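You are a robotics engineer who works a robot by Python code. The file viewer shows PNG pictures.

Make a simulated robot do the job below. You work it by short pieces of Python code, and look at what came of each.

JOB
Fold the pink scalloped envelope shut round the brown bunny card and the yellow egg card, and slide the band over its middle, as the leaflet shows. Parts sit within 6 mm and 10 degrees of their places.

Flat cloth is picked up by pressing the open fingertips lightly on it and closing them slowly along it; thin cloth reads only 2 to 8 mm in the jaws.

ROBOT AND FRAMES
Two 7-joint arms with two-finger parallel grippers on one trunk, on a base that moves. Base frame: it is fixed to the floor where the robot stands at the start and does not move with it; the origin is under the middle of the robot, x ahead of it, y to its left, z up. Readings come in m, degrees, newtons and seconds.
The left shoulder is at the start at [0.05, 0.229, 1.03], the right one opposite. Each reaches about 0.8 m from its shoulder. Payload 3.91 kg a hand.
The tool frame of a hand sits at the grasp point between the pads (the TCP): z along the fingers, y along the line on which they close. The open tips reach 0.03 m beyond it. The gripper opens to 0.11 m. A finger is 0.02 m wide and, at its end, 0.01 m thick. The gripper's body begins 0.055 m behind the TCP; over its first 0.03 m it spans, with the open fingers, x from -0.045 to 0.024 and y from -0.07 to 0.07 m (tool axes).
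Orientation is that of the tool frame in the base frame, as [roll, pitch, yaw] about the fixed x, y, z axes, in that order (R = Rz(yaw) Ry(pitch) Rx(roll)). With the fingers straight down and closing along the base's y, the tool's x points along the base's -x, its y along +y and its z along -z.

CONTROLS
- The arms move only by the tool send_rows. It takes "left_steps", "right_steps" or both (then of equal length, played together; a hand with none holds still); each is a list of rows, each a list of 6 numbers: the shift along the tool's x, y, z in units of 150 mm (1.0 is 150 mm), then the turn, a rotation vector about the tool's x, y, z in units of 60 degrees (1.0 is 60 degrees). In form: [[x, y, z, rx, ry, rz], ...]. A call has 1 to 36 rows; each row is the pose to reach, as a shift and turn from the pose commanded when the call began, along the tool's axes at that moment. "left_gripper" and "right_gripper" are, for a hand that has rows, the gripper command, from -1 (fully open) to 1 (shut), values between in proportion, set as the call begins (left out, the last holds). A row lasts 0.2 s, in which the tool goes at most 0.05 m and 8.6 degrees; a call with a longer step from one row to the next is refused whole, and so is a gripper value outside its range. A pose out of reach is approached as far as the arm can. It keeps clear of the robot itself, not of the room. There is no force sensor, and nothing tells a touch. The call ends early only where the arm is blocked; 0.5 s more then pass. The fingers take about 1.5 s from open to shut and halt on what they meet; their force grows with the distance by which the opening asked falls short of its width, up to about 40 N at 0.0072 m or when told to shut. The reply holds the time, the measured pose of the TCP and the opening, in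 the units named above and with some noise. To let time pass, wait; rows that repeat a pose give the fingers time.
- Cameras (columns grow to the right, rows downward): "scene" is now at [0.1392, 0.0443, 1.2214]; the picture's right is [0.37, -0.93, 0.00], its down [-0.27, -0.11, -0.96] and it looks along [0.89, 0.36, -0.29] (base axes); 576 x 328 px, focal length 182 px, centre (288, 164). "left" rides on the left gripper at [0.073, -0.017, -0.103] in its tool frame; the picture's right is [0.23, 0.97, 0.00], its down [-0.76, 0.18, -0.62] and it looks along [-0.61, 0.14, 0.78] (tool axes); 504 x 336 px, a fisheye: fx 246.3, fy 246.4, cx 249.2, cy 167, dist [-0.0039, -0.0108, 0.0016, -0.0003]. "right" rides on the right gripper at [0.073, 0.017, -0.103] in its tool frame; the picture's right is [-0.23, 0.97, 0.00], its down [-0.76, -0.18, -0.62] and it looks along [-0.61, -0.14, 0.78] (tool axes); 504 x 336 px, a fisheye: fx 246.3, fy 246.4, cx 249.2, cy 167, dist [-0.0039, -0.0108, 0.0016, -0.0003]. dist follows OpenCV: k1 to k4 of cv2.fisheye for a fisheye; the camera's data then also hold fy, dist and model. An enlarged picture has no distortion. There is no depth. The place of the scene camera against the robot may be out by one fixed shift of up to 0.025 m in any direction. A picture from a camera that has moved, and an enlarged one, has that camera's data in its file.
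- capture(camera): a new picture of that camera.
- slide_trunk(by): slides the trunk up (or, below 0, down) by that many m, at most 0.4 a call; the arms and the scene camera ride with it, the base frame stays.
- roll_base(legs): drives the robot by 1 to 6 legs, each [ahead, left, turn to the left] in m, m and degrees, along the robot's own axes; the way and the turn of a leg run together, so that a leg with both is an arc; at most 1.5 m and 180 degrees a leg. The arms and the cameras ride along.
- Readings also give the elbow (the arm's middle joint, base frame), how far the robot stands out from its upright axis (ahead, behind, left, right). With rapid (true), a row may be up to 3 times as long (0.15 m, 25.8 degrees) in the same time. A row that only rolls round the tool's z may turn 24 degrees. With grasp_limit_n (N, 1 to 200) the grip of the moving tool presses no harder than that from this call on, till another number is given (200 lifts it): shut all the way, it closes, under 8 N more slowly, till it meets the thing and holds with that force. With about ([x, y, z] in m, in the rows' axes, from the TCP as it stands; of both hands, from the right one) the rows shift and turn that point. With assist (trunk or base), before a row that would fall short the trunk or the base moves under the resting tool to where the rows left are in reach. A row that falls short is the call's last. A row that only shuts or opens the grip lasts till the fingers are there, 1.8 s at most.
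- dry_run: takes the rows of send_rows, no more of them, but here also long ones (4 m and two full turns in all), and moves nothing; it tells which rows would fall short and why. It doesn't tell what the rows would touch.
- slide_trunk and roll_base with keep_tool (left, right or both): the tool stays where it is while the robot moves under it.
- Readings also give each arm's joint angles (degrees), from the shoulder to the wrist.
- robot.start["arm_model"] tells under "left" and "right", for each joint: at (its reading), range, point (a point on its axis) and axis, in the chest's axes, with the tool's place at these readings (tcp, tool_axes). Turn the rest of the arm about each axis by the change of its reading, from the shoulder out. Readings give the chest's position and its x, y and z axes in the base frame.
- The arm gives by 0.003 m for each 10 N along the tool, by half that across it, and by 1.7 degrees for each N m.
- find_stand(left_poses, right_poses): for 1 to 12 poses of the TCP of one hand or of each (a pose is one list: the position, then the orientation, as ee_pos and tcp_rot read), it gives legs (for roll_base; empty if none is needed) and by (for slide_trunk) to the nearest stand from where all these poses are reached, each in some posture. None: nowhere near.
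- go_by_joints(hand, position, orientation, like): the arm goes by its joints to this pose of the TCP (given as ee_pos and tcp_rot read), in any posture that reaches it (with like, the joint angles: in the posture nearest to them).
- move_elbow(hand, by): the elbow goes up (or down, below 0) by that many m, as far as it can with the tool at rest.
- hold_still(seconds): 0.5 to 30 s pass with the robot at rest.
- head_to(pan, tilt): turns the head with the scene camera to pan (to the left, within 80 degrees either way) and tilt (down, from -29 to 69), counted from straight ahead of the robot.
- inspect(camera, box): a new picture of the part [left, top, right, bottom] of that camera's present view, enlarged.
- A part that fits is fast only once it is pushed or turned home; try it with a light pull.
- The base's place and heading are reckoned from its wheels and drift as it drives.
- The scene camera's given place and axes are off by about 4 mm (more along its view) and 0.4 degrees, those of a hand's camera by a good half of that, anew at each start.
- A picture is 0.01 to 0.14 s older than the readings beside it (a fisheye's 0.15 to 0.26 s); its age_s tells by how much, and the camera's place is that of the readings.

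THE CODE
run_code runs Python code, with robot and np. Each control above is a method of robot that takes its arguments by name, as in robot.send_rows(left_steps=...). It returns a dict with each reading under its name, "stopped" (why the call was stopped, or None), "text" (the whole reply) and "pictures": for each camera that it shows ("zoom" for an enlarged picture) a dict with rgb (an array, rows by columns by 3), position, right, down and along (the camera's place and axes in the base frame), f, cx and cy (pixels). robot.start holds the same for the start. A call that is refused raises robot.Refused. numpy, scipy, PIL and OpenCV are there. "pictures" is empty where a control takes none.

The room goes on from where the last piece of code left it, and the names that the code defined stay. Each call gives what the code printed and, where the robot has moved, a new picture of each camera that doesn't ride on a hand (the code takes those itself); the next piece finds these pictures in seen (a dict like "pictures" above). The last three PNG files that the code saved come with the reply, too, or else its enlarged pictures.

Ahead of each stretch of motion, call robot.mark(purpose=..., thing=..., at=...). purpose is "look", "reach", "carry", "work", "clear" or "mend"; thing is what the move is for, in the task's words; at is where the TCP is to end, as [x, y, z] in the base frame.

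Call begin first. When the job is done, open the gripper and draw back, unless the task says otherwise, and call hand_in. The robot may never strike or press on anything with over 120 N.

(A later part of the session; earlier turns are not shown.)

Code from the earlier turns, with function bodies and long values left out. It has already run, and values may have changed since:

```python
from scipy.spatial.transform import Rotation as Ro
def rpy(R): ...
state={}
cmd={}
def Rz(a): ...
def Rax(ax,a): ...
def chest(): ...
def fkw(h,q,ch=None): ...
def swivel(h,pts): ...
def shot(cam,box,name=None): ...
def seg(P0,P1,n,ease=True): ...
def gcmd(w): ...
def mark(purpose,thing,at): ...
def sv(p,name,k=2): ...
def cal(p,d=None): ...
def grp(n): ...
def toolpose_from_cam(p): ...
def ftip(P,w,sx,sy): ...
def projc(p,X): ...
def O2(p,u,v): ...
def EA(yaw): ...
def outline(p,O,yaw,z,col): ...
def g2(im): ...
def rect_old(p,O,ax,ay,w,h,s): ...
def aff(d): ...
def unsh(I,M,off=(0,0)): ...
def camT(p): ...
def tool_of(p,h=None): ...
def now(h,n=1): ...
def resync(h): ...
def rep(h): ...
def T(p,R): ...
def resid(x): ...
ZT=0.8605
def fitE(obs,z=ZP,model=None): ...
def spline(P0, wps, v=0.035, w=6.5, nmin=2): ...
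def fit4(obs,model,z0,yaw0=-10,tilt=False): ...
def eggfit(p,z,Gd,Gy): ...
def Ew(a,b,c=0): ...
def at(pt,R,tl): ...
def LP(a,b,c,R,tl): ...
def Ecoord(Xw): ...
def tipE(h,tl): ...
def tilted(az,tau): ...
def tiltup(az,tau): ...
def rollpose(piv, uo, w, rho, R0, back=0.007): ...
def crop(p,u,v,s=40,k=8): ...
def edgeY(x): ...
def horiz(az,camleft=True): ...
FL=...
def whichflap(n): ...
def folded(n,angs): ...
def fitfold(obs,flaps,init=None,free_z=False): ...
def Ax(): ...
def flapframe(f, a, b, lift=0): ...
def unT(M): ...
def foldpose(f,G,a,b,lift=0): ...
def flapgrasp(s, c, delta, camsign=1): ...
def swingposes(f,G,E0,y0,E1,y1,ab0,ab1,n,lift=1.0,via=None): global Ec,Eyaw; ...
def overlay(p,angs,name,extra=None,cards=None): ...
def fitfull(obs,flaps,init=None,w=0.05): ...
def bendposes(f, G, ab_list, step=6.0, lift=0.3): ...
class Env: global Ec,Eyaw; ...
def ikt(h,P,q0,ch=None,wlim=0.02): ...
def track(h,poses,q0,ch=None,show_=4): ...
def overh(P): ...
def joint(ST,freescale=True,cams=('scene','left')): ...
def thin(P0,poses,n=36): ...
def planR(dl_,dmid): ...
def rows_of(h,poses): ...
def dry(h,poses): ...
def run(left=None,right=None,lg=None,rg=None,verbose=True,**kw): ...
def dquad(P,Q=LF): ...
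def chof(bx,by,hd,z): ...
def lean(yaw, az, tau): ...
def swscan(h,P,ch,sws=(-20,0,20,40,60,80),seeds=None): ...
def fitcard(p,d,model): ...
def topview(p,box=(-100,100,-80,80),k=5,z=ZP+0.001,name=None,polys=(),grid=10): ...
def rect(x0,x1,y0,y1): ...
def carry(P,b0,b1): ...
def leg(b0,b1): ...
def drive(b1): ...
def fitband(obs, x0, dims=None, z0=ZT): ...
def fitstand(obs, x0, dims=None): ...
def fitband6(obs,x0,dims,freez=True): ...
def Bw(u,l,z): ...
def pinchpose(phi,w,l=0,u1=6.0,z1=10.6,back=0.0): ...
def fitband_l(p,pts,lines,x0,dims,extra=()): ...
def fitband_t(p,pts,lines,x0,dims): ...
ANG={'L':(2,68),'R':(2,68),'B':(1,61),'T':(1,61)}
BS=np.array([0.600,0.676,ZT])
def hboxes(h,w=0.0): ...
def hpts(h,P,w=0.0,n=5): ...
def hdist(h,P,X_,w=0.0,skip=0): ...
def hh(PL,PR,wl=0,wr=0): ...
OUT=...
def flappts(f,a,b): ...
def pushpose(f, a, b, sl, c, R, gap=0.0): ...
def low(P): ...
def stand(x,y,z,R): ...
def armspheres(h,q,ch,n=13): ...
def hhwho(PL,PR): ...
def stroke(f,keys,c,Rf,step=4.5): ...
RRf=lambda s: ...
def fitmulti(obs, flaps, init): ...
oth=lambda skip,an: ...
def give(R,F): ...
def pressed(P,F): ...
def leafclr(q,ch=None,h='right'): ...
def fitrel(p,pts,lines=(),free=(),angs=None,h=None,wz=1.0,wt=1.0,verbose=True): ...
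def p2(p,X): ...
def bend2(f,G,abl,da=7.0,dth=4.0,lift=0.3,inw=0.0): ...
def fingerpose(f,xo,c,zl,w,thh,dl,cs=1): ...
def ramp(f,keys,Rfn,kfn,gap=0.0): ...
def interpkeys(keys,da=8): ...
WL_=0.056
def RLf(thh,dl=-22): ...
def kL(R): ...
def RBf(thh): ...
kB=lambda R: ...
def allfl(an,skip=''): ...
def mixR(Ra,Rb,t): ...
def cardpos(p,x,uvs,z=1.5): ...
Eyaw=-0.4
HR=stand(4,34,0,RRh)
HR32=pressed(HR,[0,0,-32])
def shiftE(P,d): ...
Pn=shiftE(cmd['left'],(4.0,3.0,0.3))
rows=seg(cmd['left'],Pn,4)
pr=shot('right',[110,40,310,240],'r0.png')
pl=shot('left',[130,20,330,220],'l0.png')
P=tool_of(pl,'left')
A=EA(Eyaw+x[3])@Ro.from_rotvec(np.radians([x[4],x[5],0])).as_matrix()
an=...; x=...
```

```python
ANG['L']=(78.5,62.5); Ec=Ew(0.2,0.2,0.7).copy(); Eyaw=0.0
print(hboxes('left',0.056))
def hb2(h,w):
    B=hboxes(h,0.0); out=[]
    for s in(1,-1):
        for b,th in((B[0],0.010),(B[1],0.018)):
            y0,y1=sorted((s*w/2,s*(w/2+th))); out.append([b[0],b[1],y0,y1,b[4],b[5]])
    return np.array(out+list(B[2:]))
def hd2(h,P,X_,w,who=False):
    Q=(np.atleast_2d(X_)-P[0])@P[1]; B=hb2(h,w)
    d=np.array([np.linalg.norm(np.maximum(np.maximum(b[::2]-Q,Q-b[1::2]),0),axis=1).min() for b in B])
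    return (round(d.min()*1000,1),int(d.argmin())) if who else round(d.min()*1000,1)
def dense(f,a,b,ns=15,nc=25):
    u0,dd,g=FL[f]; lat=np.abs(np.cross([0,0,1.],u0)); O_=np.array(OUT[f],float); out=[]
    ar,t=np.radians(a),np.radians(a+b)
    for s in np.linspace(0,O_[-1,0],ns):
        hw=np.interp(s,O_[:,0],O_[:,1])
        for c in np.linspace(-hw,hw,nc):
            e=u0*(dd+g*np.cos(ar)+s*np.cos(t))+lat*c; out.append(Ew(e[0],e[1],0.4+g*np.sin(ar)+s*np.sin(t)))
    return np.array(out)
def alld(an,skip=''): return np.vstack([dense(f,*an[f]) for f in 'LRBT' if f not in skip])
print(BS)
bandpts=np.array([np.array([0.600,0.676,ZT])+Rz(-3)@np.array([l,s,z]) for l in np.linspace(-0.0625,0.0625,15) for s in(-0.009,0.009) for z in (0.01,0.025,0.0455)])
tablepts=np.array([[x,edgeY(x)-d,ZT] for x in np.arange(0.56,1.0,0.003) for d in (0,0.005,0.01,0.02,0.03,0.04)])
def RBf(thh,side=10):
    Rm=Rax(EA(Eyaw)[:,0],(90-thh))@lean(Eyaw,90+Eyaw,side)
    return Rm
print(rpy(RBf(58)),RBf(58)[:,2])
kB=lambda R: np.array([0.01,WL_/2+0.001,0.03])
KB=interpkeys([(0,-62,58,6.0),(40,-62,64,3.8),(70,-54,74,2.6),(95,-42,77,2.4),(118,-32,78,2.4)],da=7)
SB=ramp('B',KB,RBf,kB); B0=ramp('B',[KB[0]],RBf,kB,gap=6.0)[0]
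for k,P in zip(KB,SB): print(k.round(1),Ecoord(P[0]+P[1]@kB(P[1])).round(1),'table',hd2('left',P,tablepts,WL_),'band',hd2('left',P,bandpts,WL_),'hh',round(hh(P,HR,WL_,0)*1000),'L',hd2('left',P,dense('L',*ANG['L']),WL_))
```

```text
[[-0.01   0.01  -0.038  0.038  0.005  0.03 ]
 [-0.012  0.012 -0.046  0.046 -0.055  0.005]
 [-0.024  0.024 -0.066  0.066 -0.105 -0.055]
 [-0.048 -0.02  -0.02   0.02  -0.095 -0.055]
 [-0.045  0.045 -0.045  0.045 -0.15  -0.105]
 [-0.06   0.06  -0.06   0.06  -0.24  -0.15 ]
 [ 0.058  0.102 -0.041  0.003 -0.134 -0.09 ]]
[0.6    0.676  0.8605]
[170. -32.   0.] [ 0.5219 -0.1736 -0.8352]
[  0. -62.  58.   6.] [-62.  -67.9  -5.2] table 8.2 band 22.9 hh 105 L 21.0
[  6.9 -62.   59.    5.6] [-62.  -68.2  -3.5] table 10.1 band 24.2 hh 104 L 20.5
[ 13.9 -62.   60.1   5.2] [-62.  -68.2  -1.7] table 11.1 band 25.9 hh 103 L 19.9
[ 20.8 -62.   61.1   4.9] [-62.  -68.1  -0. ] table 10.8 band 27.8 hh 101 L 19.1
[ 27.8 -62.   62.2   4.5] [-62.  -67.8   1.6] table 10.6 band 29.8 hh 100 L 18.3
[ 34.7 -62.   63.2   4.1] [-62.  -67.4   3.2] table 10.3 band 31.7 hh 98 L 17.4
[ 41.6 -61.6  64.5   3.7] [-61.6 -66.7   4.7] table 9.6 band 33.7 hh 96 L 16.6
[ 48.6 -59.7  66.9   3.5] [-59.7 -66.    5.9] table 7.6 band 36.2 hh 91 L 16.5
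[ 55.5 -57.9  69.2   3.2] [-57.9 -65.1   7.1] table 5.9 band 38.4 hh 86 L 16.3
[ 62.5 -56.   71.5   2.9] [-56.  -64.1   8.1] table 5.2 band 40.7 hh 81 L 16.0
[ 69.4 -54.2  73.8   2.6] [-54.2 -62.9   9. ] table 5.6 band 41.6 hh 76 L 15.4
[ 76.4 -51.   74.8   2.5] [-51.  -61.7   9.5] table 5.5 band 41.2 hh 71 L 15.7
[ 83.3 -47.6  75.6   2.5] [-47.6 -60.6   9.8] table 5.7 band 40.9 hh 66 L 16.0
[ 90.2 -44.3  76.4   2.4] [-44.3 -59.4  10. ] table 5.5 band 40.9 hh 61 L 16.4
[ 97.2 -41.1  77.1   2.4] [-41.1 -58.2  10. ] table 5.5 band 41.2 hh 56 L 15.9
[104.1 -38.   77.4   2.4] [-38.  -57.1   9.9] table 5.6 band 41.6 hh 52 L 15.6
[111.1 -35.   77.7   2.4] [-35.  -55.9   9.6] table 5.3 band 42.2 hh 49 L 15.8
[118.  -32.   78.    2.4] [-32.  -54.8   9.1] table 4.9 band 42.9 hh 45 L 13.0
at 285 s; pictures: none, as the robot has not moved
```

```python
Lc=cmd['left']; k0=kB(None)
wp=[shiftE(Lc,(-10,-2,4)), at(Ew(-42,-15,62),mixR(Lc[1],B0[1],0.2),k0), at(Ew(-84,-60,50),mixR(Lc[1],B0[1],0.7),k0), at(Ew(-86,-84,18),B0[1],k0), at(Ew(-72,-80,0),B0[1],k0), B0]
PL=spline(Lc,wp,v=0.014,w=4)
for P in PL: print(Ecoord(P[0]+P[1]@k0).round(0),'L',hd2('left',P,dense('L',*ANG['L']),WL_,1),'B',hd2('left',P,dense('B',*ANG['B']),WL_,1),'tab',hd2('left',P,tablepts,WL_),'band',hd2('left',P,bandpts,WL_),'hh',round(hh(P,HR,WL_,0)*1000))
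ql=track('left',PL+SB,np.array(state['left_joint angles'],float))
print(dry('left',thin(None,PL+SB,36)))
```

```text
[-29.  11.  44.] L (np.float64(2.2), 2) B (np.float64(41.7), 5) tab 36.4 band 83.9 hh 23
[-34.   7.  48.] L (np.float64(8.6), 2) B (np.float64(44.0), 5) tab 40.8 band 86.4 hh 29
[-37.  -1.  56.] L (np.float64(14.6), 0) B (np.float64(46.1), 5) tab 48.2 band 87.4 hh 34
[-41. -12.  62.] L (np.float64(18.1), 0) B (np.float64(49.0), 5) tab 53.9 band 88.0 hh 43
[-48. -23.  61.] L (np.float64(16.5), 0) B (np.float64(50.0), 1) tab 53.3 band 84.8 hh 54
[-60. -33.  59.] L (np.float64(20.5), 0) B (np.float64(39.8), 1) tab 53.6 band 77.7 hh 67
[-73. -44.  56.] L (np.float64(26.5), 0) B (np.float64(29.9), 1) tab 54.2 band 73.7 hh 82
[-82. -55.  52.] L (np.float64(31.9), 0) B (np.float64(21.1), 0) tab 54.2 band 70.9 hh 96
[-84. -65.  47.] L (np.float64(33.1), 0) B (np.float64(12.9), 0) tab 50.4 band 65.0 hh 108
[-85. -76.  35.] L (np.float64(31.4), 0) B (np.float64(10.5), 0) tab 41.6 band 58.7 hh 121
[-86. -83.  22.] L (np.float64(29.4), 0) B (np.float64(9.5), 0) tab 34.6 band 57.6 hh 130
[-84. -83.  12.] L (np.float64(26.4), 0) B (np.float64(7.7), 0) tab 30.0 band 48.9 hh 129
[-75. -81.   3.] L (np.float64(24.7), 0) B (np.float64(7.9), 1) tab 22.2 band 37.7 hh 122
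[-68. -78.  -2.] L (np.float64(25.3), 0) B (np.float64(7.4), 1) tab 13.8 band 29.2 hh 116
[-62. -74.  -5.] L (np.float64(25.6), 0) B (np.float64(5.1), 1) tab 7.9 band 22.9 hh 109
max err 0.0 at 10/33 margins [ 95.  69.  48.  15.  18.  54. 105.] end [  73.   59.  -95.  115. -110.   61.   53.]
every row is in reach
at 285 s; pictures: scene
```

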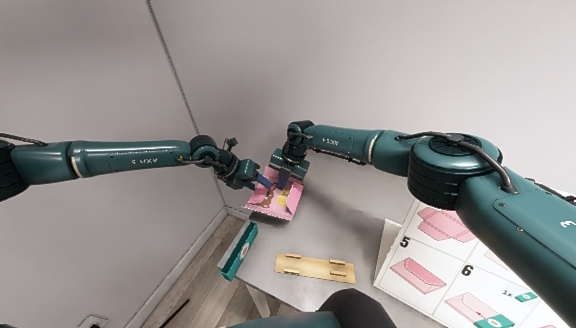

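```python
PL=[shiftE(Lc,(-2.5,-0.5,0.5))]+PL
mark('reach','bottom flap of the envelope',B0[0])
r=run(left=PL+[PL[-1]])
rep('left')
ps=shot('scene',[225,160,325,235],'s0.png'); pr=shot('right',[110,40,310,240],'r0.png'); pl=shot('left',[240,10,440,210],'l0.png')
```

```text
t 288.2 chest [0.3265, 0.4757, 1.2022]
left p [0.6966 0.7608 0.8703] err mm [ 0.6  1.2 -0.5] rpy [170.2, -32.3, 0.2] rerr [ 0.17 -0.3   0.31] w 0.0563 q [65.8, 71.1, -101.7, 126.0, -147.1, 43.7, 69.2] el [0.4267, 1.0069, 1.1476]
left cam-pose [0.6966 0.7607 0.8681] err mm [ 0.6  1.1 -2.7] rerr [ 0.25 -0.32  0.11]
at 288 s; pictures: scene, s0.png, r0.png, l0.png
```

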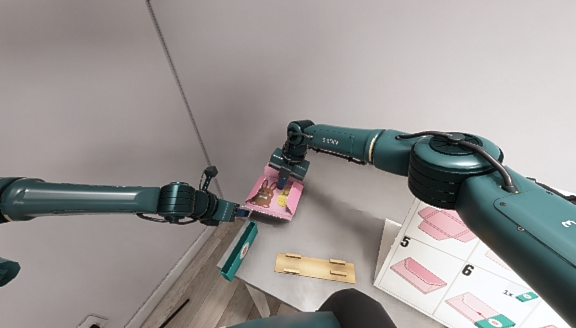

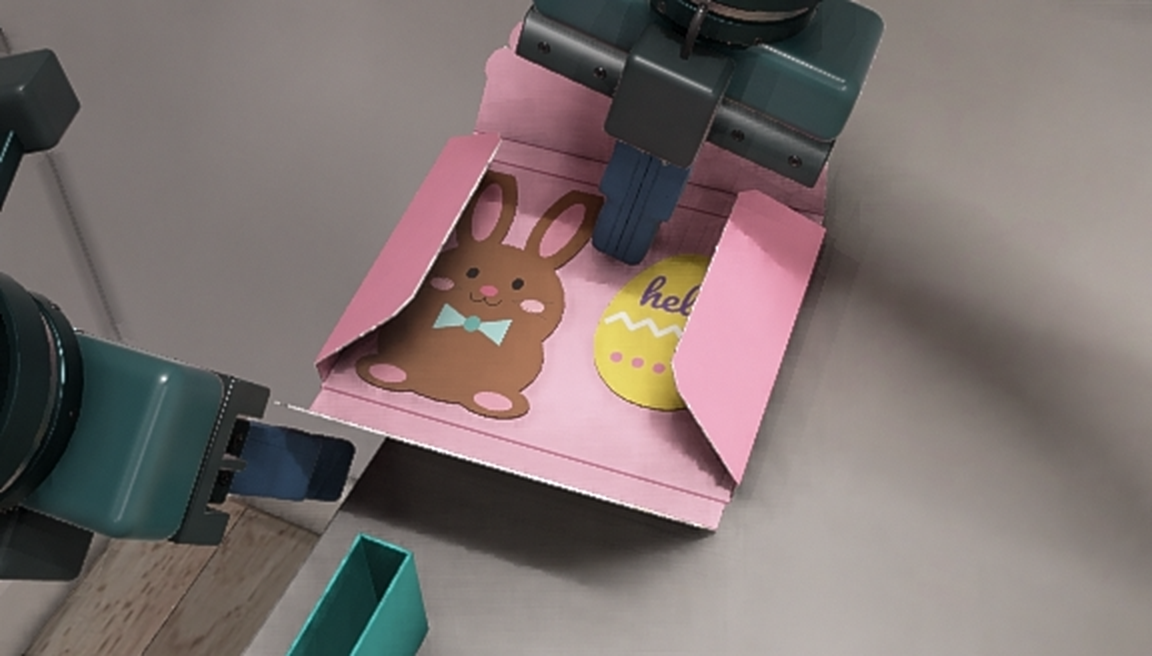

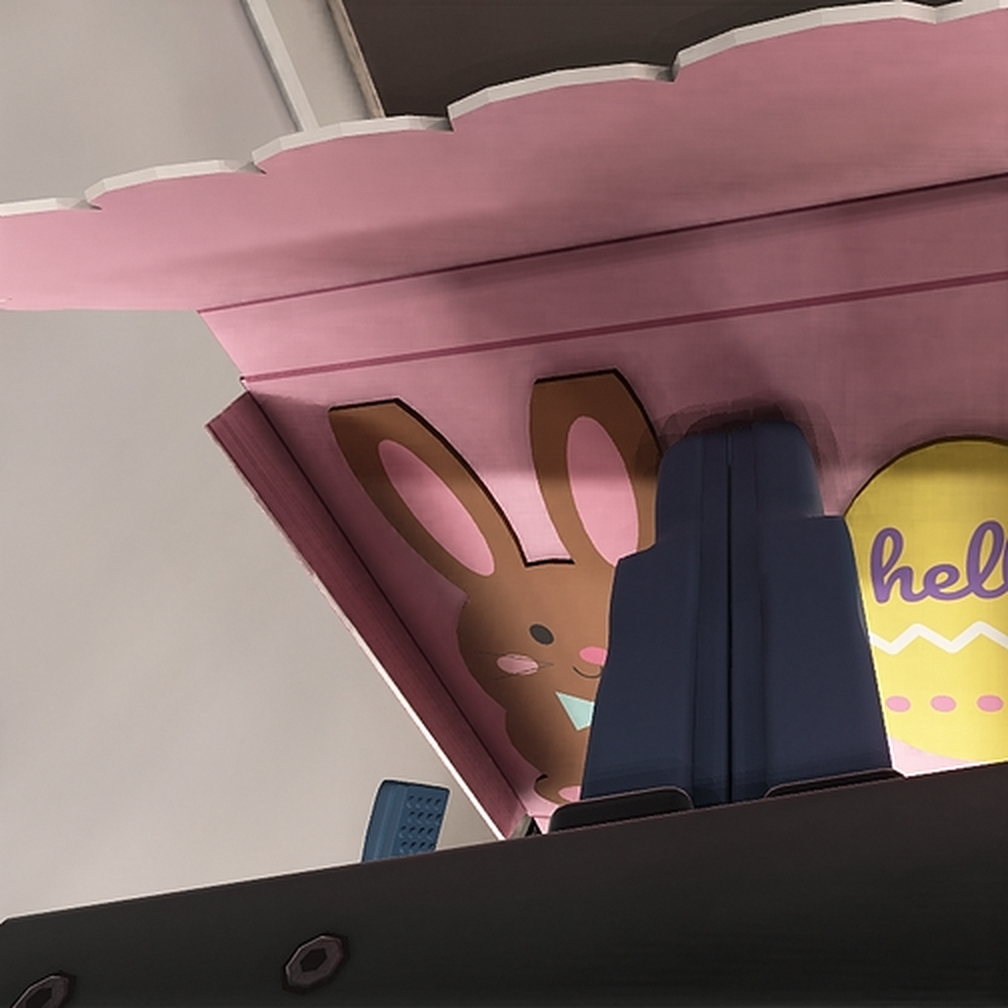

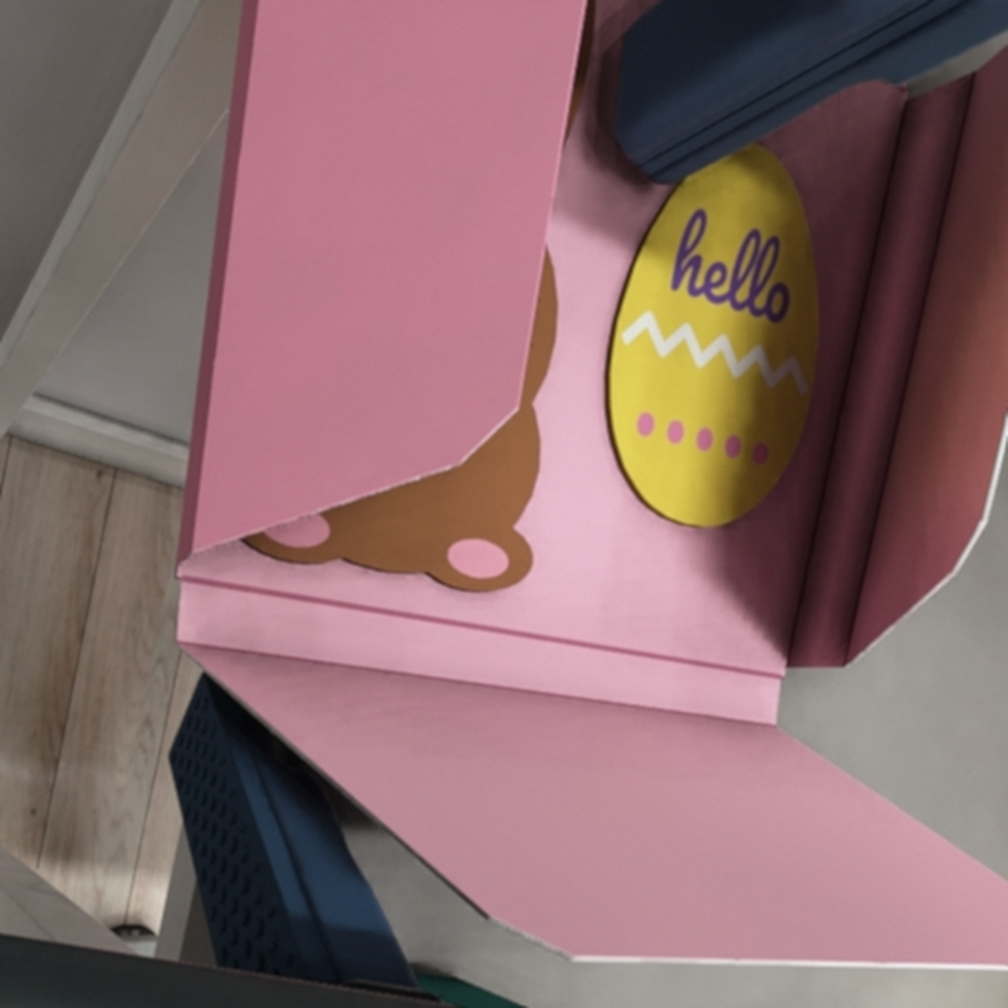

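```python
def cornerE(p,x,h,k):
    P=tool_of(p,h); A=EA(Eyaw+x[3])@Ro.from_rotvec(np.radians([x[4],x[5],0])).as_matrix()
    c=A.T@(P[0]+P[1]@k-Ew(*x[:3]))*1000; c[2]+=0.7
    print('corner (z over table)',c.round(1),'cmd',Ecoord(cmd[h][0]+cmd[h][1]@k).round(1)); return c-Ecoord(cmd[h][0]+cmd[h][1]@k)
x,an,dL=fitrel(pl,{'BL':(178,577),'gBL':(178,641),'BR':(784,675),'gBR':(777,725),'iRb':(787,666),'gRb':(847,666),'gLb':(191,553),'lf0':(464,461),'lf1':(519,406),'rf0':(959,567),'rf1':(985,521),'bf3':(490,915),'bf2':(573,959),'iRt':(906,92)},
  [('bf2','bf1',(1000,966)),('gBR','bf0',(1005,882)),('lf1','lf2',(585,3))],['La','Lb','Ra','Rb','Ba','Bb'],h='left',wz=0.3,wt=0.5)
dB=cornerE(pl,x,'left',k0)
print('egg dots',cardpos(pl,x,[(645,425),(705,440),(761,453)]),'feet',cardpos(pl,x,[(477,558)]))
x2,an2=fitrel(ps,{'gBR':(715,530),'gBL':(310,412),'gRb':(739,485),'rf0':(684,403),'rf1':(673,365),'rf3':(751,190),'gRt':(825,231),'lf1':(416,290),'lf0':(397,313),'gLb':(315,366),'lf2':(500,141),'gLt':(452,137)},[],['La','Lb','Ra','Rb'])
print('knot',cardpos(ps,x2,[(472,324)]),'eggdot',cardpos(ps,x2,[(659,368)]))
```

```text
dE [-0.02  1.11 -1.24  0.65  0.25  0.19] angles {'La': 78.7, 'Lb': 58.7, 'Ra': 79.4, 'Rb': 54.4, 'Ba': 4.9, 'Bb': 55.6} sd [0.3 0.1 0.3 0.1 0.1 0.1 1.6 2.1 5.  5.2 1.7 1.7] rms 1.09
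tip in E [-92.6 -79.1 -16.1] cmd tip [-90.6 -79.7 -14.8] diff [-2.1  0.6 -1.3]
corner (z over table) [-64.  -73.6  -5.8] cmd [-62.  -73.9  -5.2]
egg dots [[20.0, -17.3], [36.2, -17.2], [52.1, -16.8]] feet [[-14.5, -47.9]]
dE [-1.2   0.35 -0.4   0.64  0.23  0.66] angles {'La': 88.7, 'Lb': 48.9, 'Ra': 63.8, 'Rb': 72.7} sd [0.6 0.7 0.9 0.2 0.3 0.3 4.4 5.  4.  4.4] rms 1.52
knot [[-34.3, -19.1]] eggdot [[36.6, -16.5]]
at 288 s; pictures: none, as the robot has not moved
```

```python
ANG['L']=(78.7,59.5); ANG['R']=(77,57.5)
SBc=[shiftE(P,(1.5,2.0*np.clip((k[0]-30)/50,0,1),0.7)) for k,P in zip(KB,SB)]
mark('work','bottom flap of the envelope',SBc[-1][0])
rows=seg(cmd['left'],SBc[0],2)+SBc[1:]
r=run(left=rows+[rows[-1]])
rep('left')
ps=shot('scene',[225,160,325,235],'s0.png'); pr=shot('right',[110,40,310,240],'r0.png'); pl=shot('left',[220,0,440,220],'l0.png')
```

```text
t 292.4 chest [0.3264, 0.4764, 1.1989]
left p [0.7217 0.7284 0.8919] err mm [-2.   0.3 -0.3] rpy [169.8, -12.2, -0.4] rerr [-0.2  -0.2  -0.44] w 0.0563 q [78.7, 58.3, -101.0, 115.7, -108.7, 58.9, 53.9] el [0.4998, 0.9839, 1.158]
left cam-pose [0.7221 0.728  0.8905] err mm [-1.6 -0.1 -1.7] rerr [-0.1  -0.29 -0.32]
at 292 s; pictures: scene, s0.png, r0.png, l0.png
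```

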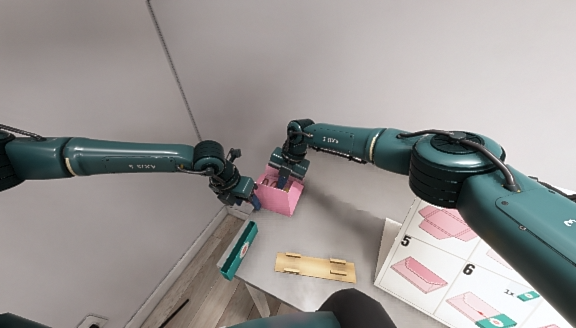

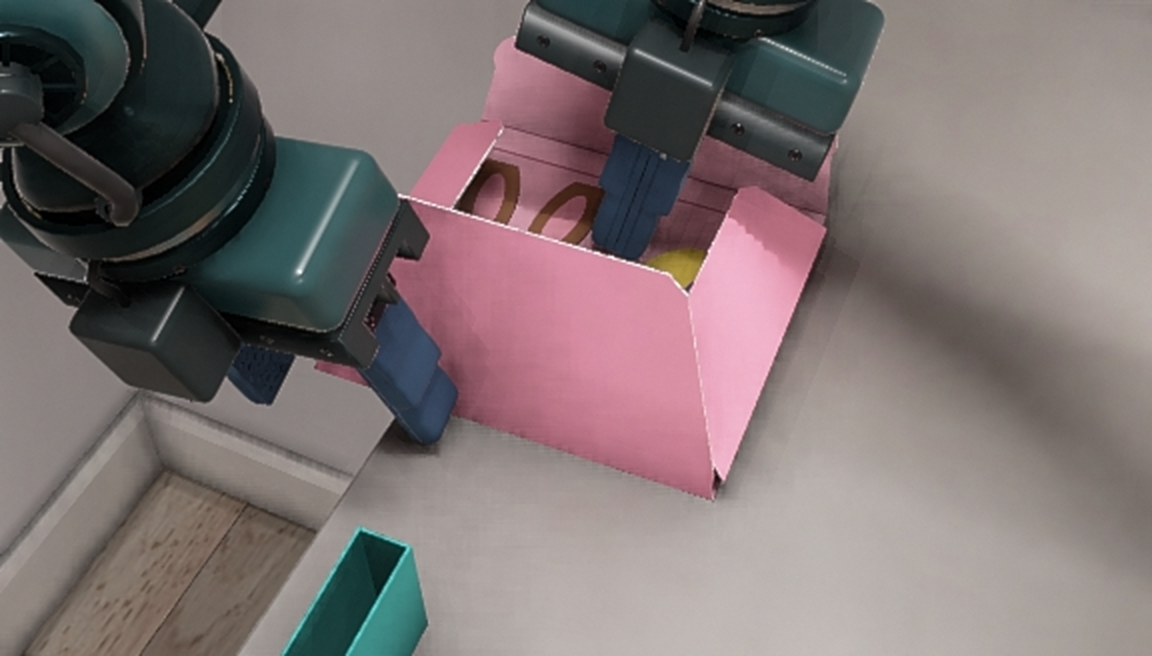

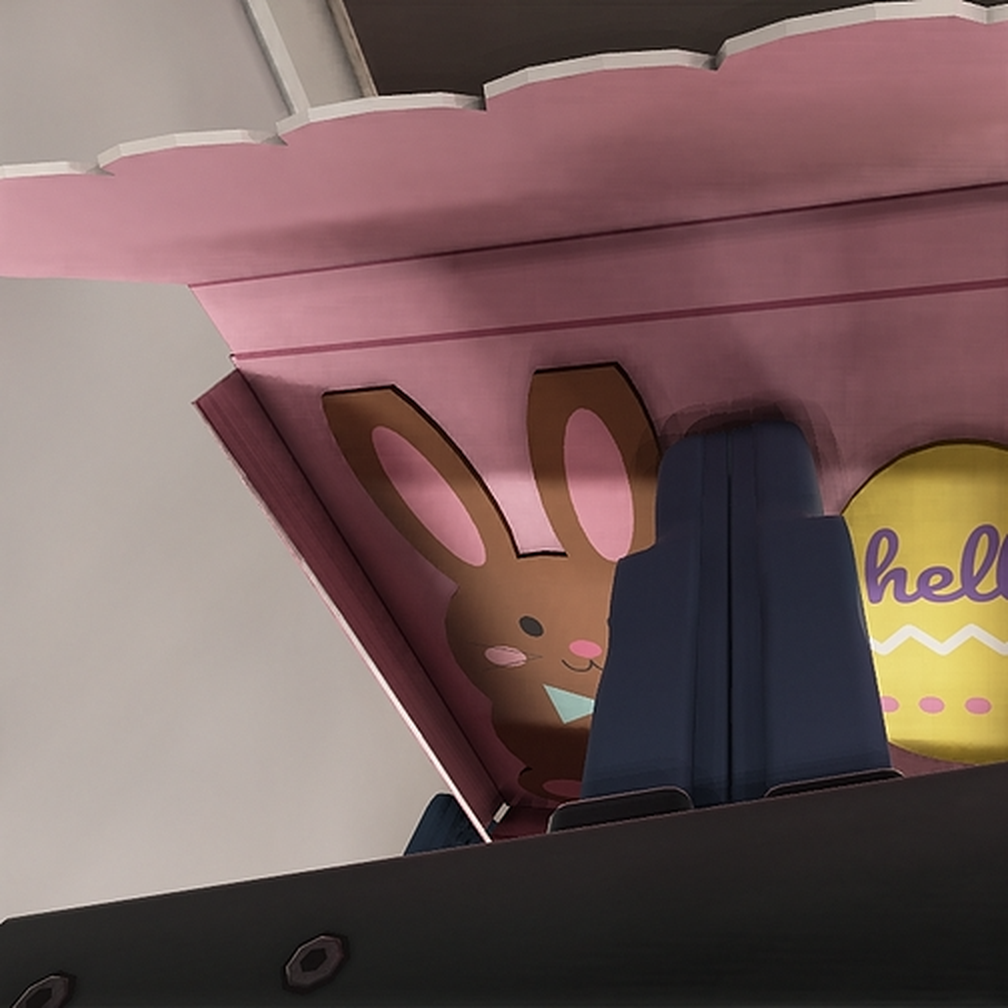

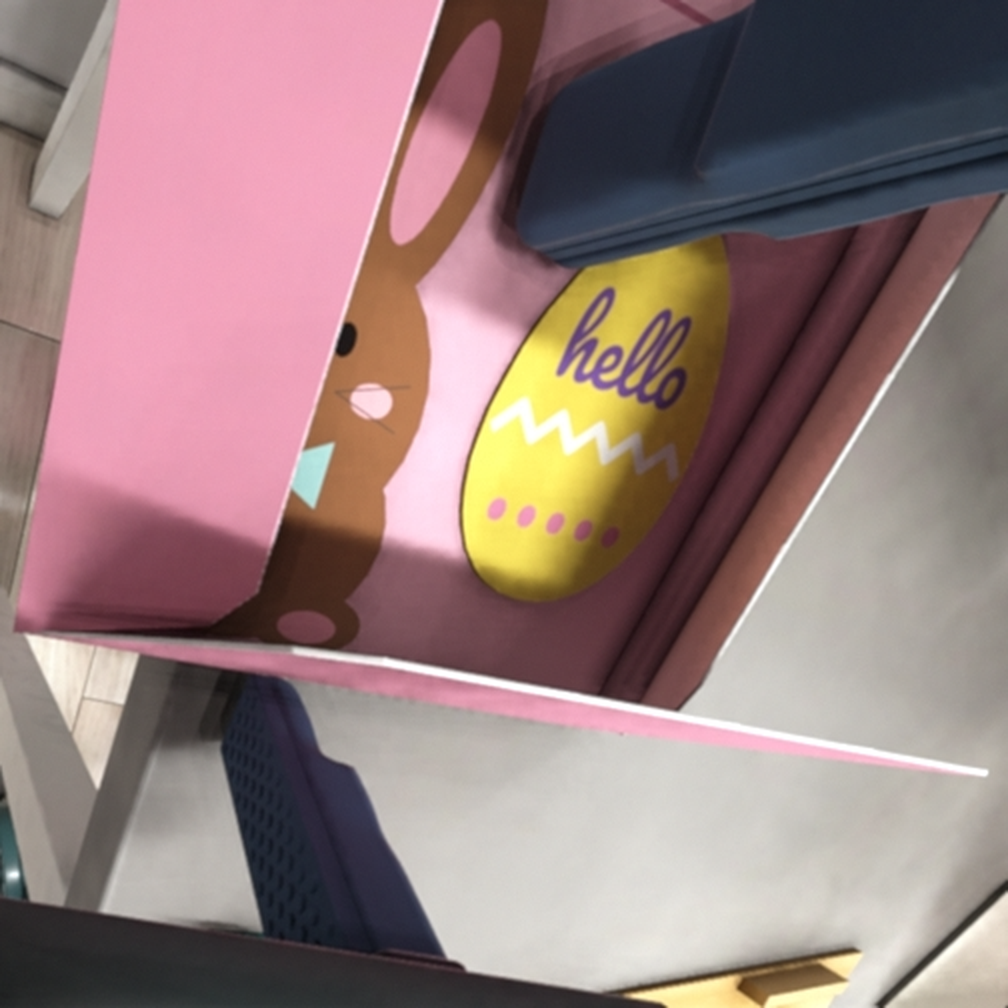

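```python
an=dict(ANG); an['B']=(100,15)
x2,an2=fitrel(ps,{'BR':(714,499),'gRb':(723,479),'gBR':(716,468),'bf0':(688,293),'bf1':(668,273),'rf3':(753,186),'gRt':(826,230),'lf2':(504,128),'gLt':(455,126),'BL':(315,369),'gTL':(483,118)},
   [('bf1','bf2',(402,196)),('BL','BR',(460,417))],['La','Lb','Ra','Rb','Ba','Bb'],angs=an)
x,an3,dL=fitrel(pl,{'gBL':(22,632),'bf3':(293,650),'bf2':(388,661),'bf1':(945,765),'bf0':(986,772),'lf0':(219,624),'lf1':(262,591),(20.0,-17.3,1.5):(497,508),(52.1,-16.8,1.5):(610,537),(-14.5,-47.9,1.5):(306,626)},
  [('lf1','lf2',(440,3)),('gLb','gLt',(117,3)),('gBL','gBR',(620,733)),('iRb','iRt',(602,690)),('iRb','iRt',(855,230)),('gRb','gRt',(645,697)),('gRb','gRt',(920,215)),('rf1','rf2',(722,650)),('rf1','rf2',(955,275))],['La','Lb','Ra','Rb','Ba','Bb'],angs=an,h='left',wz=0.3,wt=0.5)
dB=cornerE(pl,x,'left',k0)
x,an4,dR=fitrel(pr,{'TL':(232,355),'iLt':(239,369),'gLt':(194,403),'gTL':(190,286),(-61.7,52.8,1.5):(323,395),(-11.0,53.7,1.5):(615,365)},
  [('TL','TR',(1005,286)),('gTL','gTR',(1005,184))],['La'],angs=an,h='right',wz=0.3,wt=0.5)
```

```text
dE [-2.09  0.42  0.69 -2.31  0.21  0.02] angles {'La': 78.1, 'Lb': 61.0, 'Ra': 76.6, 'Rb': 57.9, 'Ba': 110.3, 'Bb': -6.2} sd [0.5 0.7 0.9 0.2 0.3 0.2 5.6 6.4 3.2 4.  5.4 6.1] rms 0.56
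dE [-0.49  1.79 -2.88 -1.8   0.45 -0.11] angles {'La': 74.3, 'Lb': 74.3, 'Ra': 77.1, 'Rb': 55.4, 'Ba': 96.6, 'Bb': 10.0} sd [0.3 0.2 0.3 0.1 0.2 0.1 1.6 4.  4.4 4.7 1.7 1.9] rms 4.75
tip in E [-56.3 -66.6   4.6] cmd tip [-59.1 -61.6   2.8] diff [ 2.8 -5.   1.8]
corner (z over table) [-28.  -57.1  12.3] cmd [-30.5 -52.8   9.8]
dE [ 0.34  1.26 -2.89 -2.51  0.71  0.65] angles {'La': 76.6} sd [0.8 0.5 1.2 0.3 0.6 0.5 3.2] rms 1.12
tip in E [ 4.2 32.7  4.9] cmd tip [ 2.9 33.3 -6. ] diff [ 1.3 -0.6 10.9]
at 292 s; pictures: none, as the robot has not moved
```

```python
Ec=Ew(-1.0,0.9,0.7).copy(); Eyaw=-2.3
WW=0.100
def kact(w,sx): return np.array([sx*0.01,w/2,0.03])
def touchpose(f,a,th,sl,c,R,w,gap=0.0):
    """active (right-hand) finger touches the outer face of flap f, its leading tip edge level with s=sl"""
    u0,dd,g=FL[f]; lat=np.abs(np.cross([0,0,1.],u0)); A=EA(Eyaw)
    ar,t=np.radians(a),np.radians(th)
    e=u0*(dd+g*np.cos(ar)+sl*np.cos(t))+lat*c; X0=Ew(e[0],e[1],0.35+g*np.sin(ar)+sl*np.sin(t))
    n=A@(u0*np.sin(t)+np.array([0,0,-np.cos(t)]))   # outer normal
    sx=1 if f=='B' else -1
    p=X0-R@kact(w,sx)
    C=np.array([[x_,y_,0.03] for x_ in(-0.01,0.01) for y_ in(w/2,w/2+0.01)])
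    dmin=min((p+R@c_-X0)@n for c_ in C)
    return (p+n*(0.0004+gap/1000-dmin),R)
RBp=RBf(72,12)
HRc=(HR32[0]+np.array([0,0,0.0085]),HR32[1])
KP=[(70,97,40),(80,110,36),(88,121,33),(90,131,31),(90,140,31),(90,150,32),(90,160,34),(90,170,37),(90,178,40),(90,183,42)]
PP=[touchpose('B',a,th,sl,-30,RBp,WW) for a,th,sl in KP]
for k,P in zip(KP,PP): print(k,Ecoord(P[0]+P[1]@kact(WW,1)).round(1),'hh',round(hh(P,HRc,WW,0)*1000),'L',hd2('left',P,dense('L',78,60),WW,1))
Lc=cmd['left']; print(Ecoord(Lc[0]+Lc[1]@kact(0.056,1)))
# right hand on B, against the left's final pose
for x_,y_,az,tau in ((0,-31,-68,16),(5,-31,-68,16),(0,-31,-90,16),(-5,-31,-90,18)):
    H=stand(x_,y_,11,lean(Eyaw,az,tau)); print(x_,y_,az,tau,round(hh(PP[-1],H,WW,0)*1000),round(hh(PP[-1],(H[0]+np.array([0.02,0,0.015]),H[1]),WW,0)*1000), hhwho(PP[-1],H))
```

```text
(70, 97, 40) [-30.  -58.7  51.5] hh 66 L (np.float64(28.5), 0)
(80, 110, 36) [-30.  -49.2  46.2] hh 59 L (np.float64(20.5), 0)
(88, 121, 33) [-30.  -42.8  40.9] hh 56 L (np.float64(16.5), 0)
(90, 131, 31) [-30.  -39.   36.1] hh 55 L (np.float64(15.1), 0)
(90, 140, 31) [-30.  -35.5  32.7] hh 53 L (np.float64(14.2), 0)
(90, 150, 32) [-30.  -31.5  28.8] hh 52 L (np.float64(13.2), 0)
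(90, 160, 34) [-30.  -27.2  24.5] hh 50 L (np.float64(12.0), 0)
(90, 170, 37) [-30.  -23.1  22. ] hh 48 L (np.float64(11.3), 0)
(90, 178, 40) [-30.  -19.2  19.8] hh 46 L (np.float64(10.6), 1)
(90, 183, 42) [-30.  -16.7  17.8] hh 44 L (np.float64(10.0), 1)
[-28.3049 -54.8875   9.656 ]
0 -31 -68 16 0 11 (2, 2, 0.0)
5 -31 -68 16 0 14 (2, 2, 0.0)
0 -31 -90 16 0 4 (2, 2, 0.0)
-5 -31 -90 18 0 4 (2, 2, 0.0)
at 292 s; pictures: none, as the robot has not moved
```

```python
for side in (18,22,26):
  for thh in (72,78):
    R_=RBf(thh,side); P=touchpose('B',90,183,42,-31,R_,WW)
    o=[]
    for x_,y_,az,tau in ((0,-31,-68,16),(6,-31,-68,16),(6,-31,-90,16),(12,-31,-90,16)):
        H=stand(x_,y_,11,lean(Eyaw,az,tau)); o.append(round(hh(P,H,WW,0)*1000))
    print(side,thh,o,'table',hd2('left',P,tablepts,WW),'L',hd2('left',P,dense('L',90,90),WW,1))
qr=np.array(state['right_joint angles'],float)
for az,tau in ((-68,16),(-90,16),(-50,16),(-30,12)):
    H=stand(6,-31,11,lean(Eyaw,az,tau))
    print(az,tau,[(o[0],round(float(o[1])),round(float(o[2]),3)) for o in swscan('right',H,chest(),sws=(10,20,30,40,50),seeds=[qr])])
print(swivel('right',fkw('right',qr)[2]))
```

```text
18 72 [3, 9, 11, 16] table 11.6 L (np.float64(2.3), 0)
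18 78 [4, 9, 11, 17] table 11.7 L (np.float64(2.4), 0)
22 72 [10, 15, 17, 23] table 11.6 L (np.float64(2.3), 0)
22 78 [9, 15, 18, 23] table 11.7 L (np.float64(2.4), 0)
26 72 [12, 18, 18, 24] table 11.6 L (np.float64(2.3), 0)
26 78 [12, 18, 18, 24] table 11.7 L (np.float64(2.4), 0)
-68 16 [(10, 19, 0.018), (20, 18, 0.036), (30, 15, 0.055), (40, 12, 0.076), (50, 8, 0.096)]
-90 16 [(10, 21, 0.016), (20, 19, 0.036), (30, 17, 0.057), (40, 13, 0.079), (50, 9, 0.101)]
-50 16 [(10, 16, 0.024), (20, 15, 0.038), (30, 13, 0.056), (40, 10, 0.076), (50, 6, 0.096)]
-30 12 [(10, 11, 0.036), (20, 10, 0.048), (30, 8, 0.064), (40, 5, 0.082), (50, 2, 0.102)]
14.05164216044405
at 292 s; pictures: none, as the robot has not moved
```

```python
RBp=RBf(74,22)
PP=[touchpose('B',a,th,sl,-31,RBp,WW) for a,th,sl in KP]
Lc=cmd['left']; Rl=Lc[1]
pre=[((-29,-58.5,9.8),0.0,0.060),((-30,-64,11),0.08,0.072),((-31,-68,16),0.25,0.086),((-31,-69,26),0.5,0.1),((-31,-67,38),0.75,0.1),((-31,-63,48),0.95,0.1)]
rows=[at(Ew(*e),mixR(Rl,RBp,t),kact(w,1)) for e,t,w in pre]
push=[touchpose('B',a,th,sl,-31,RBp,WW) for a,th,sl in [(70,98,39),(76,105,37.5),(82,112,36),(86,118,34),(89,124,32.5),(90,130,31),(90,136,31)]]
for P in rows+push: print(Ecoord(P[0]+P[1]@kact(WW,1)).round(1),hd2('left',P,tablepts,WW),hd2('left',P,bandpts,WW),hd2('left',P,dense('B',70,27),WW,1))
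print(dry('left',rows+push))
mark('work','bottom flap of the envelope',PP[-1][0])
r=run(left=rows+push+[push[-1]],lg=WW)
rep('left')
ps=shot('scene',[225,160,325,235],'s0.png'); pr=shot('right',[110,40,310,240],'r0.png'); pl=shot('left',[220,0,440,220],'l0.png')
```

```text
[ -9.3 -58.4  13.2] 9.1 41.1 (np.float64(0.0), 0)
[-16.2 -64.1  13.6] 9.9 35.7 (np.float64(2.0), 0)
[-24.2 -68.2  17.5] 13.8 32.4 (np.float64(5.7), 0)
[-31. -69.  26.] 21.3 34.0 (np.float64(7.9), 0)
[-31. -67.  38.] 32.9 38.8 (np.float64(7.3), 0)
[-31. -63.  48.] 42.6 46.9 (np.float64(4.5), 0)
[-31.  -58.1  50.4] 44.9 52.1 (np.float64(0.6), 0)
[-31.  -52.6  48.4] 43.0 55.7 (np.float64(0.0), 0)
[-31.  -47.6  45.9] 40.4 59.1 (np.float64(0.0), 0)
[-31.  -44.2  42.6] 37.2 60.9 (np.float64(0.0), 0)
[-31.  -41.4  39.6] 34.1 62.7 (np.float64(0.0), 0)
[-31.  -39.4  36.5] 31.0 63.9 (np.float64(0.0), 0)
[-31.  -37.   34.3] 28.8 65.7 (np.float64(0.0), 0)
every row is in reach
t 295.2 chest [0.3266, 0.4763, 1.1989]
left p [0.7446 0.754  0.9   ] err mm [-2.2 -1.3 -0.7] rpy [158.0, -16.2, -2.4] rerr [-0.01 -0.2  -0.1 ] w 0.0997 q [76.0, 64.2, -97.1, 107.9, -90.9, 48.1, 28.2] el [0.4713, 0.997, 1.1613]
left cam-pose [0.7462 0.7569 0.8997] err mm [-0.7  1.6 -1. ] rerr [ 0.07 -0.22 -0.11]
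at 296 s; pictures: scene, s0.png, r0.png, l0.png
```

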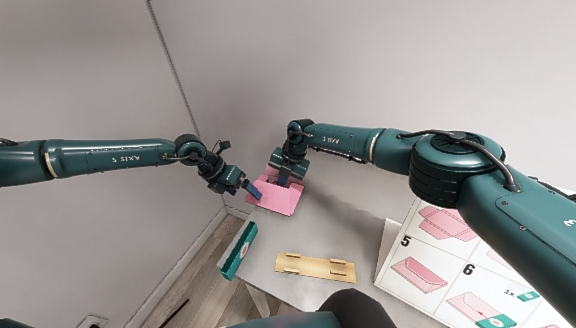

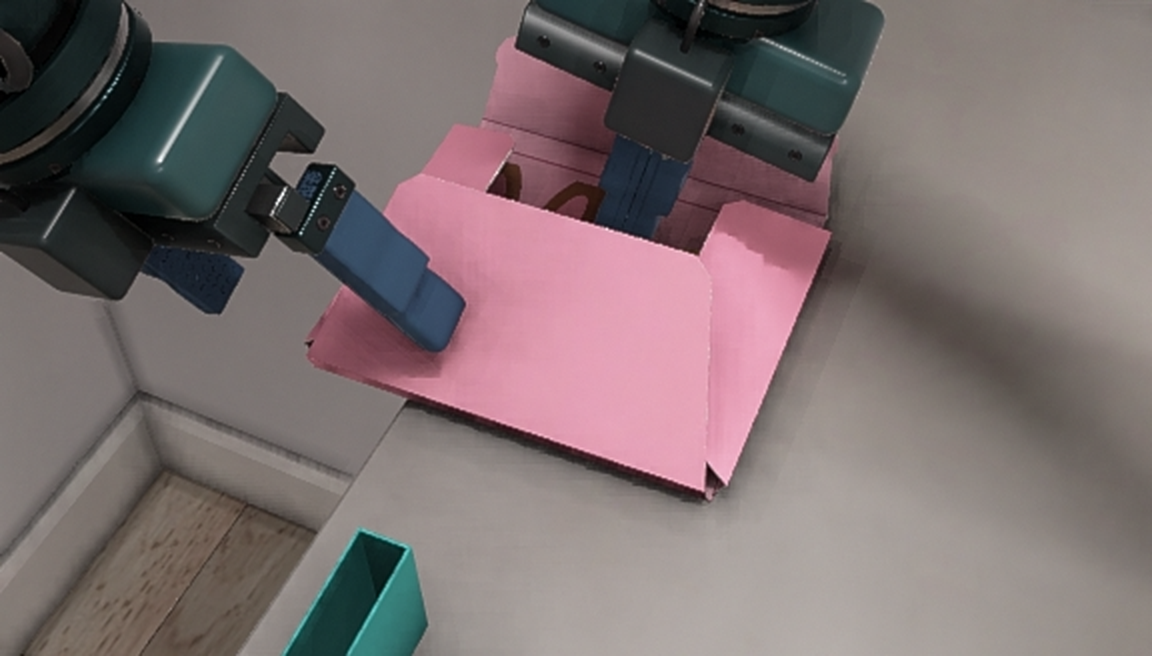

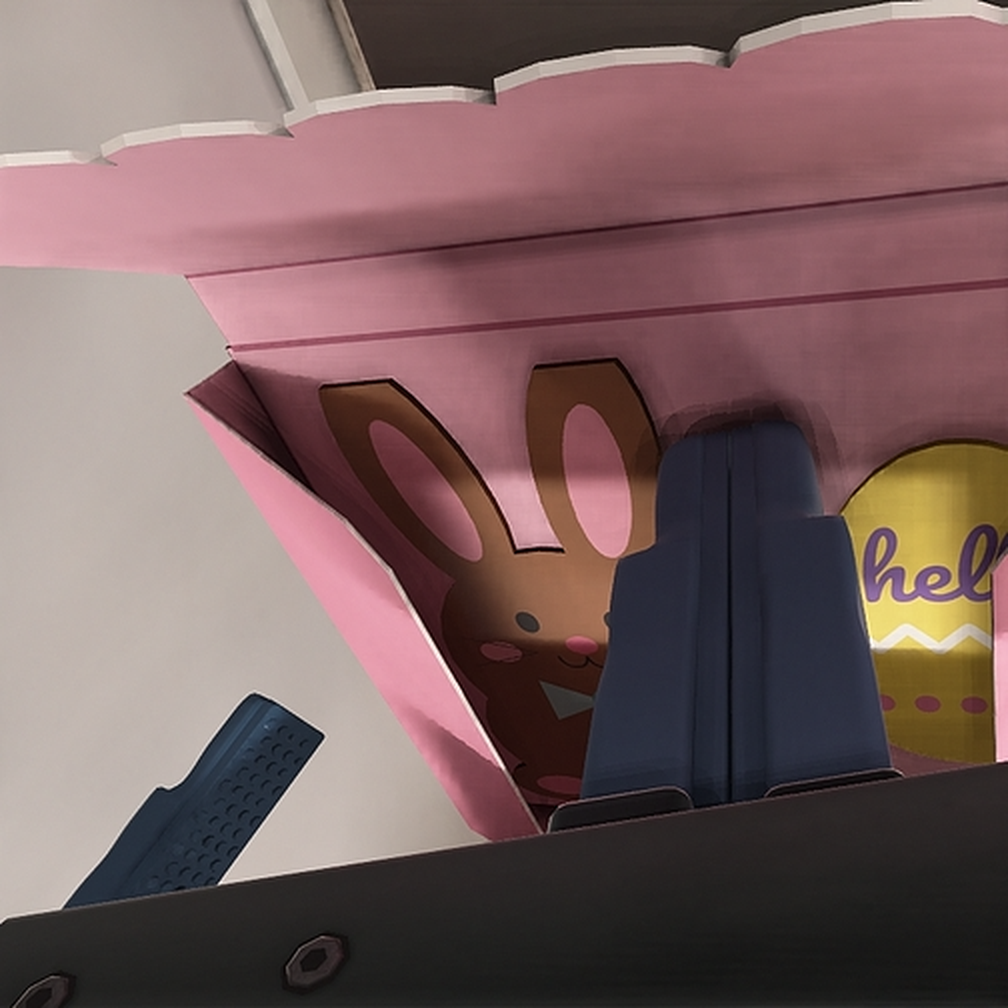

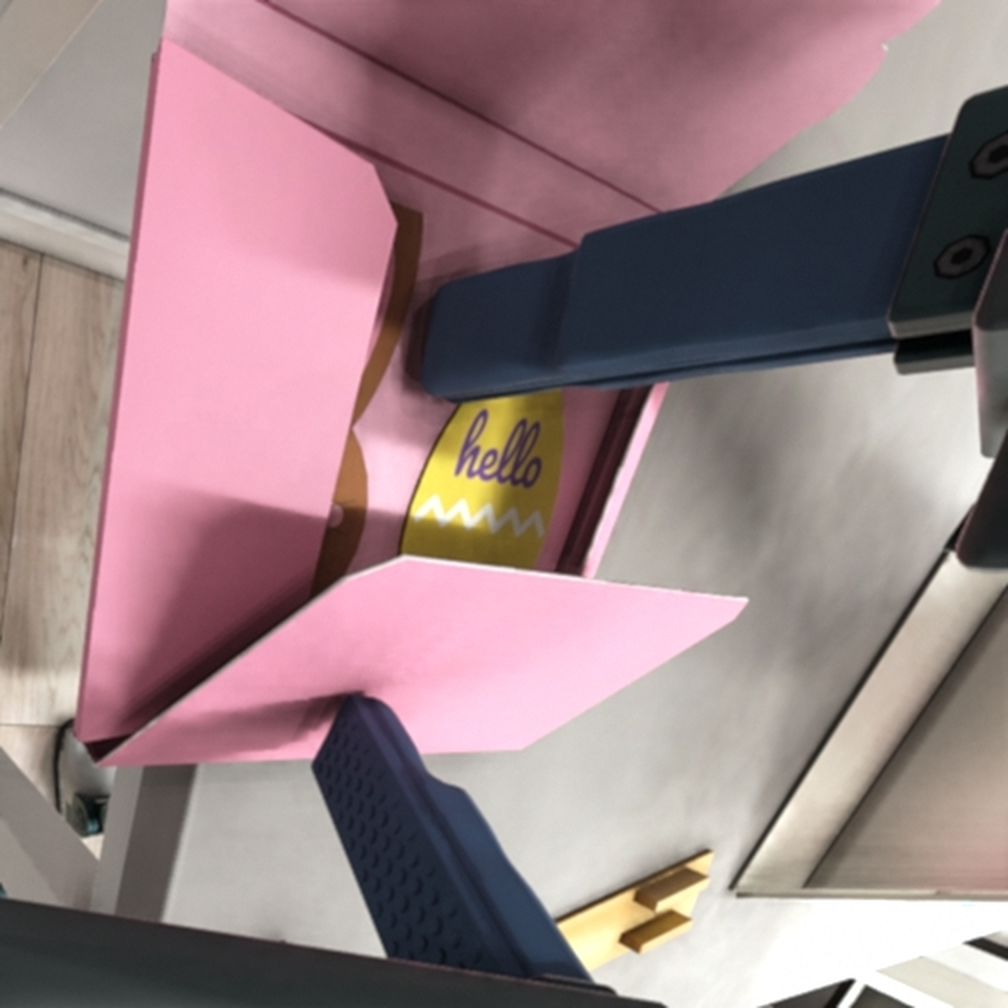

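```python
an=dict(ANG); an['B']=(65,70); an['L']=(80,70); an['R']=(80,70)
x2,an2=fitrel(ps,{'gRb':(726,485),'gBR':(705,492),'bf0':(711,277),'bf1':(699,256),'bf2':(420,174),'bf3':(398,185),'gBL':(307,358),'gLb':(306,341),'rf3':(742,201),'rf2':(721,205),'gRt':(831,231),'lf2':(514,141),'lf3':(508,132),'gLt':(453,125),'gTL':(482,119)},
   [],['La','Lb','Ra','Rb','Ba','Bb'],angs=an)
x,an3,dL=fitrel(pl,{'gBL':(101,767),'gBR':(524,748),'bf3':(342,577),'bf2':(407,557),'bf1':(746,599),'bf0':(737,617),'lf3':(375,166),'lf2':(397,222),'gLt':(162,38),'gLb':(84,744),(-11.0,53.7,1.5):(421,212)},
  [('TL','TR',(575,245)),('gTL','gTR',(262,2)),('gTL','gTR',(660,211)),('lf1','lf2',(314,595))],['La','Lb','Ba','Bb'],angs=an,h='left',wz=0.3,wt=0.5)
dB=cornerE(pl,x,'left',kact(WW,1))
x,an4,dR=fitrel(pr,{'TL':(228,347),'iLt':(235,361),'gLt':(186,394),'gTL':(187,276),'lf3':(345,520),'lf2':(390,569),(-61.7,52.8,1.5):(320,388),(-11.0,53.7,1.5):(616,361)},
  [('TL','TR',(1005,285)),('gTL','gTR',(1005,183)),('lf1','lf2',(541,830))],['La','Lb'],angs=an,h='right',wz=0.3,wt=0.5)
```

```text
dE [-1.24  0.12  0.72 -0.3   0.07  0.21] angles {'La': 70.3, 'Lb': 79.2, 'Ra': 64.5, 'Rb': 87.6, 'Ba': 66.0, 'Bb': 70.7} sd [0.5 0.8 0.8 0.2 0.3 0.2 4.3 4.8 3.3 3.7 2.4 3. ] rms 0.50
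dE [-3.69  1.53 -0.4  -0.03 -0.13  0.09] angles {'La': 73.8, 'Lb': 78.6, 'Ba': 65.0, 'Bb': 72.6} sd [0.4 0.2 0.3 0.1 0.2 0.1 2.1 1.9 1.9 1.9] rms 0.91
tip in E [-75.3 -43.5  12.5] cmd tip [-77.4 -41.4  13.5] diff [ 2.  -2.1 -1. ]
corner (z over table) [-29.  -39.1  33.9] cmd [-31.  -37.   34.3]
dE [ 0.89  0.96 -2.83 -0.84  0.49  0.66] angles {'La': 67.6, 'Lb': 84.4} sd [0.7 0.5 1.2 0.2 0.4 0.5 2.5 2.6] rms 1.01
tip in E [ 4.3 32.2  5. ] cmd tip [ 2.6 32.5 -6. ] diff [ 1.7 -0.3 11. ]
at 296 s; pictures: none, as the robot has not moved
```

```python
Ec=Ew(-1.0,0.5,0.7).copy(); Eyaw=-2.6
RBp=RBf(74,22)
push=[shiftE(touchpose('B',a,th,sl,-31,RBp,WW),(0,1.0,0.4)) for a,th,sl in [(69,142,34.5),(73,149,36),(77,156,37.5),(81,163,39),(85,170,41),(88,176,43),(90,180,45),(91,182,46)]]
for P in push: print(Ecoord(P[0]+P[1]@kact(WW,1)).round(1),Ecoord(P[0]+P[1]@kact(WW,-1)).round(1),round(hh(P,HRc,WW,0)*1000))
r=run(left=push+[push[-1]])
rep('left')
ps=shot('scene',[225,160,325,235],'s0.png'); pr=shot('right',[110,40,310,240],'r0.png'); pl=shot('left',[220,0,440,220],'l0.png')
```

```text
[-31.  -35.4  33.6] [-31.  -54.6  28.1] 56
[-31.  -30.9  31.2] [-31.  -50.1  25.7] 55
[-31.  -26.6  28.2] [-31.  -45.9  22.6] 52
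[-31.  -22.7  24.5] [-31.  -41.9  19. ] 49
[-31.  -19.1  22.4] [-31.  -38.3  16.9] 46
[-31.  -15.8  20.4] [-31.  -35.1  14.9] 43
[-31.  -13.   18.8] [-31.  -32.2  13.2] 41
[-31.  -11.6  17.8] [-31.  -30.8  12.3] 39
t 297.7 chest [0.3266, 0.4763, 1.1989]
left p [0.7739 0.7558 0.8843] err mm [0.7 0.4 0. ] rpy [158.1, -16.0, -2.4] rerr [ 0.1  -0.    0.23] w 0.0997 q [74.3, 59.4, -96.6, 100.4, -89.2, 47.2, 24.9] el [0.4913, 0.9821, 1.1498]
left cam-pose [0.7729 0.7554 0.885 ] err mm [-0.3  0.   0.7] rerr [-0.02 -0.28  0.15]
at 298 s; pictures: scene, s0.png, r0.png, l0.png
```

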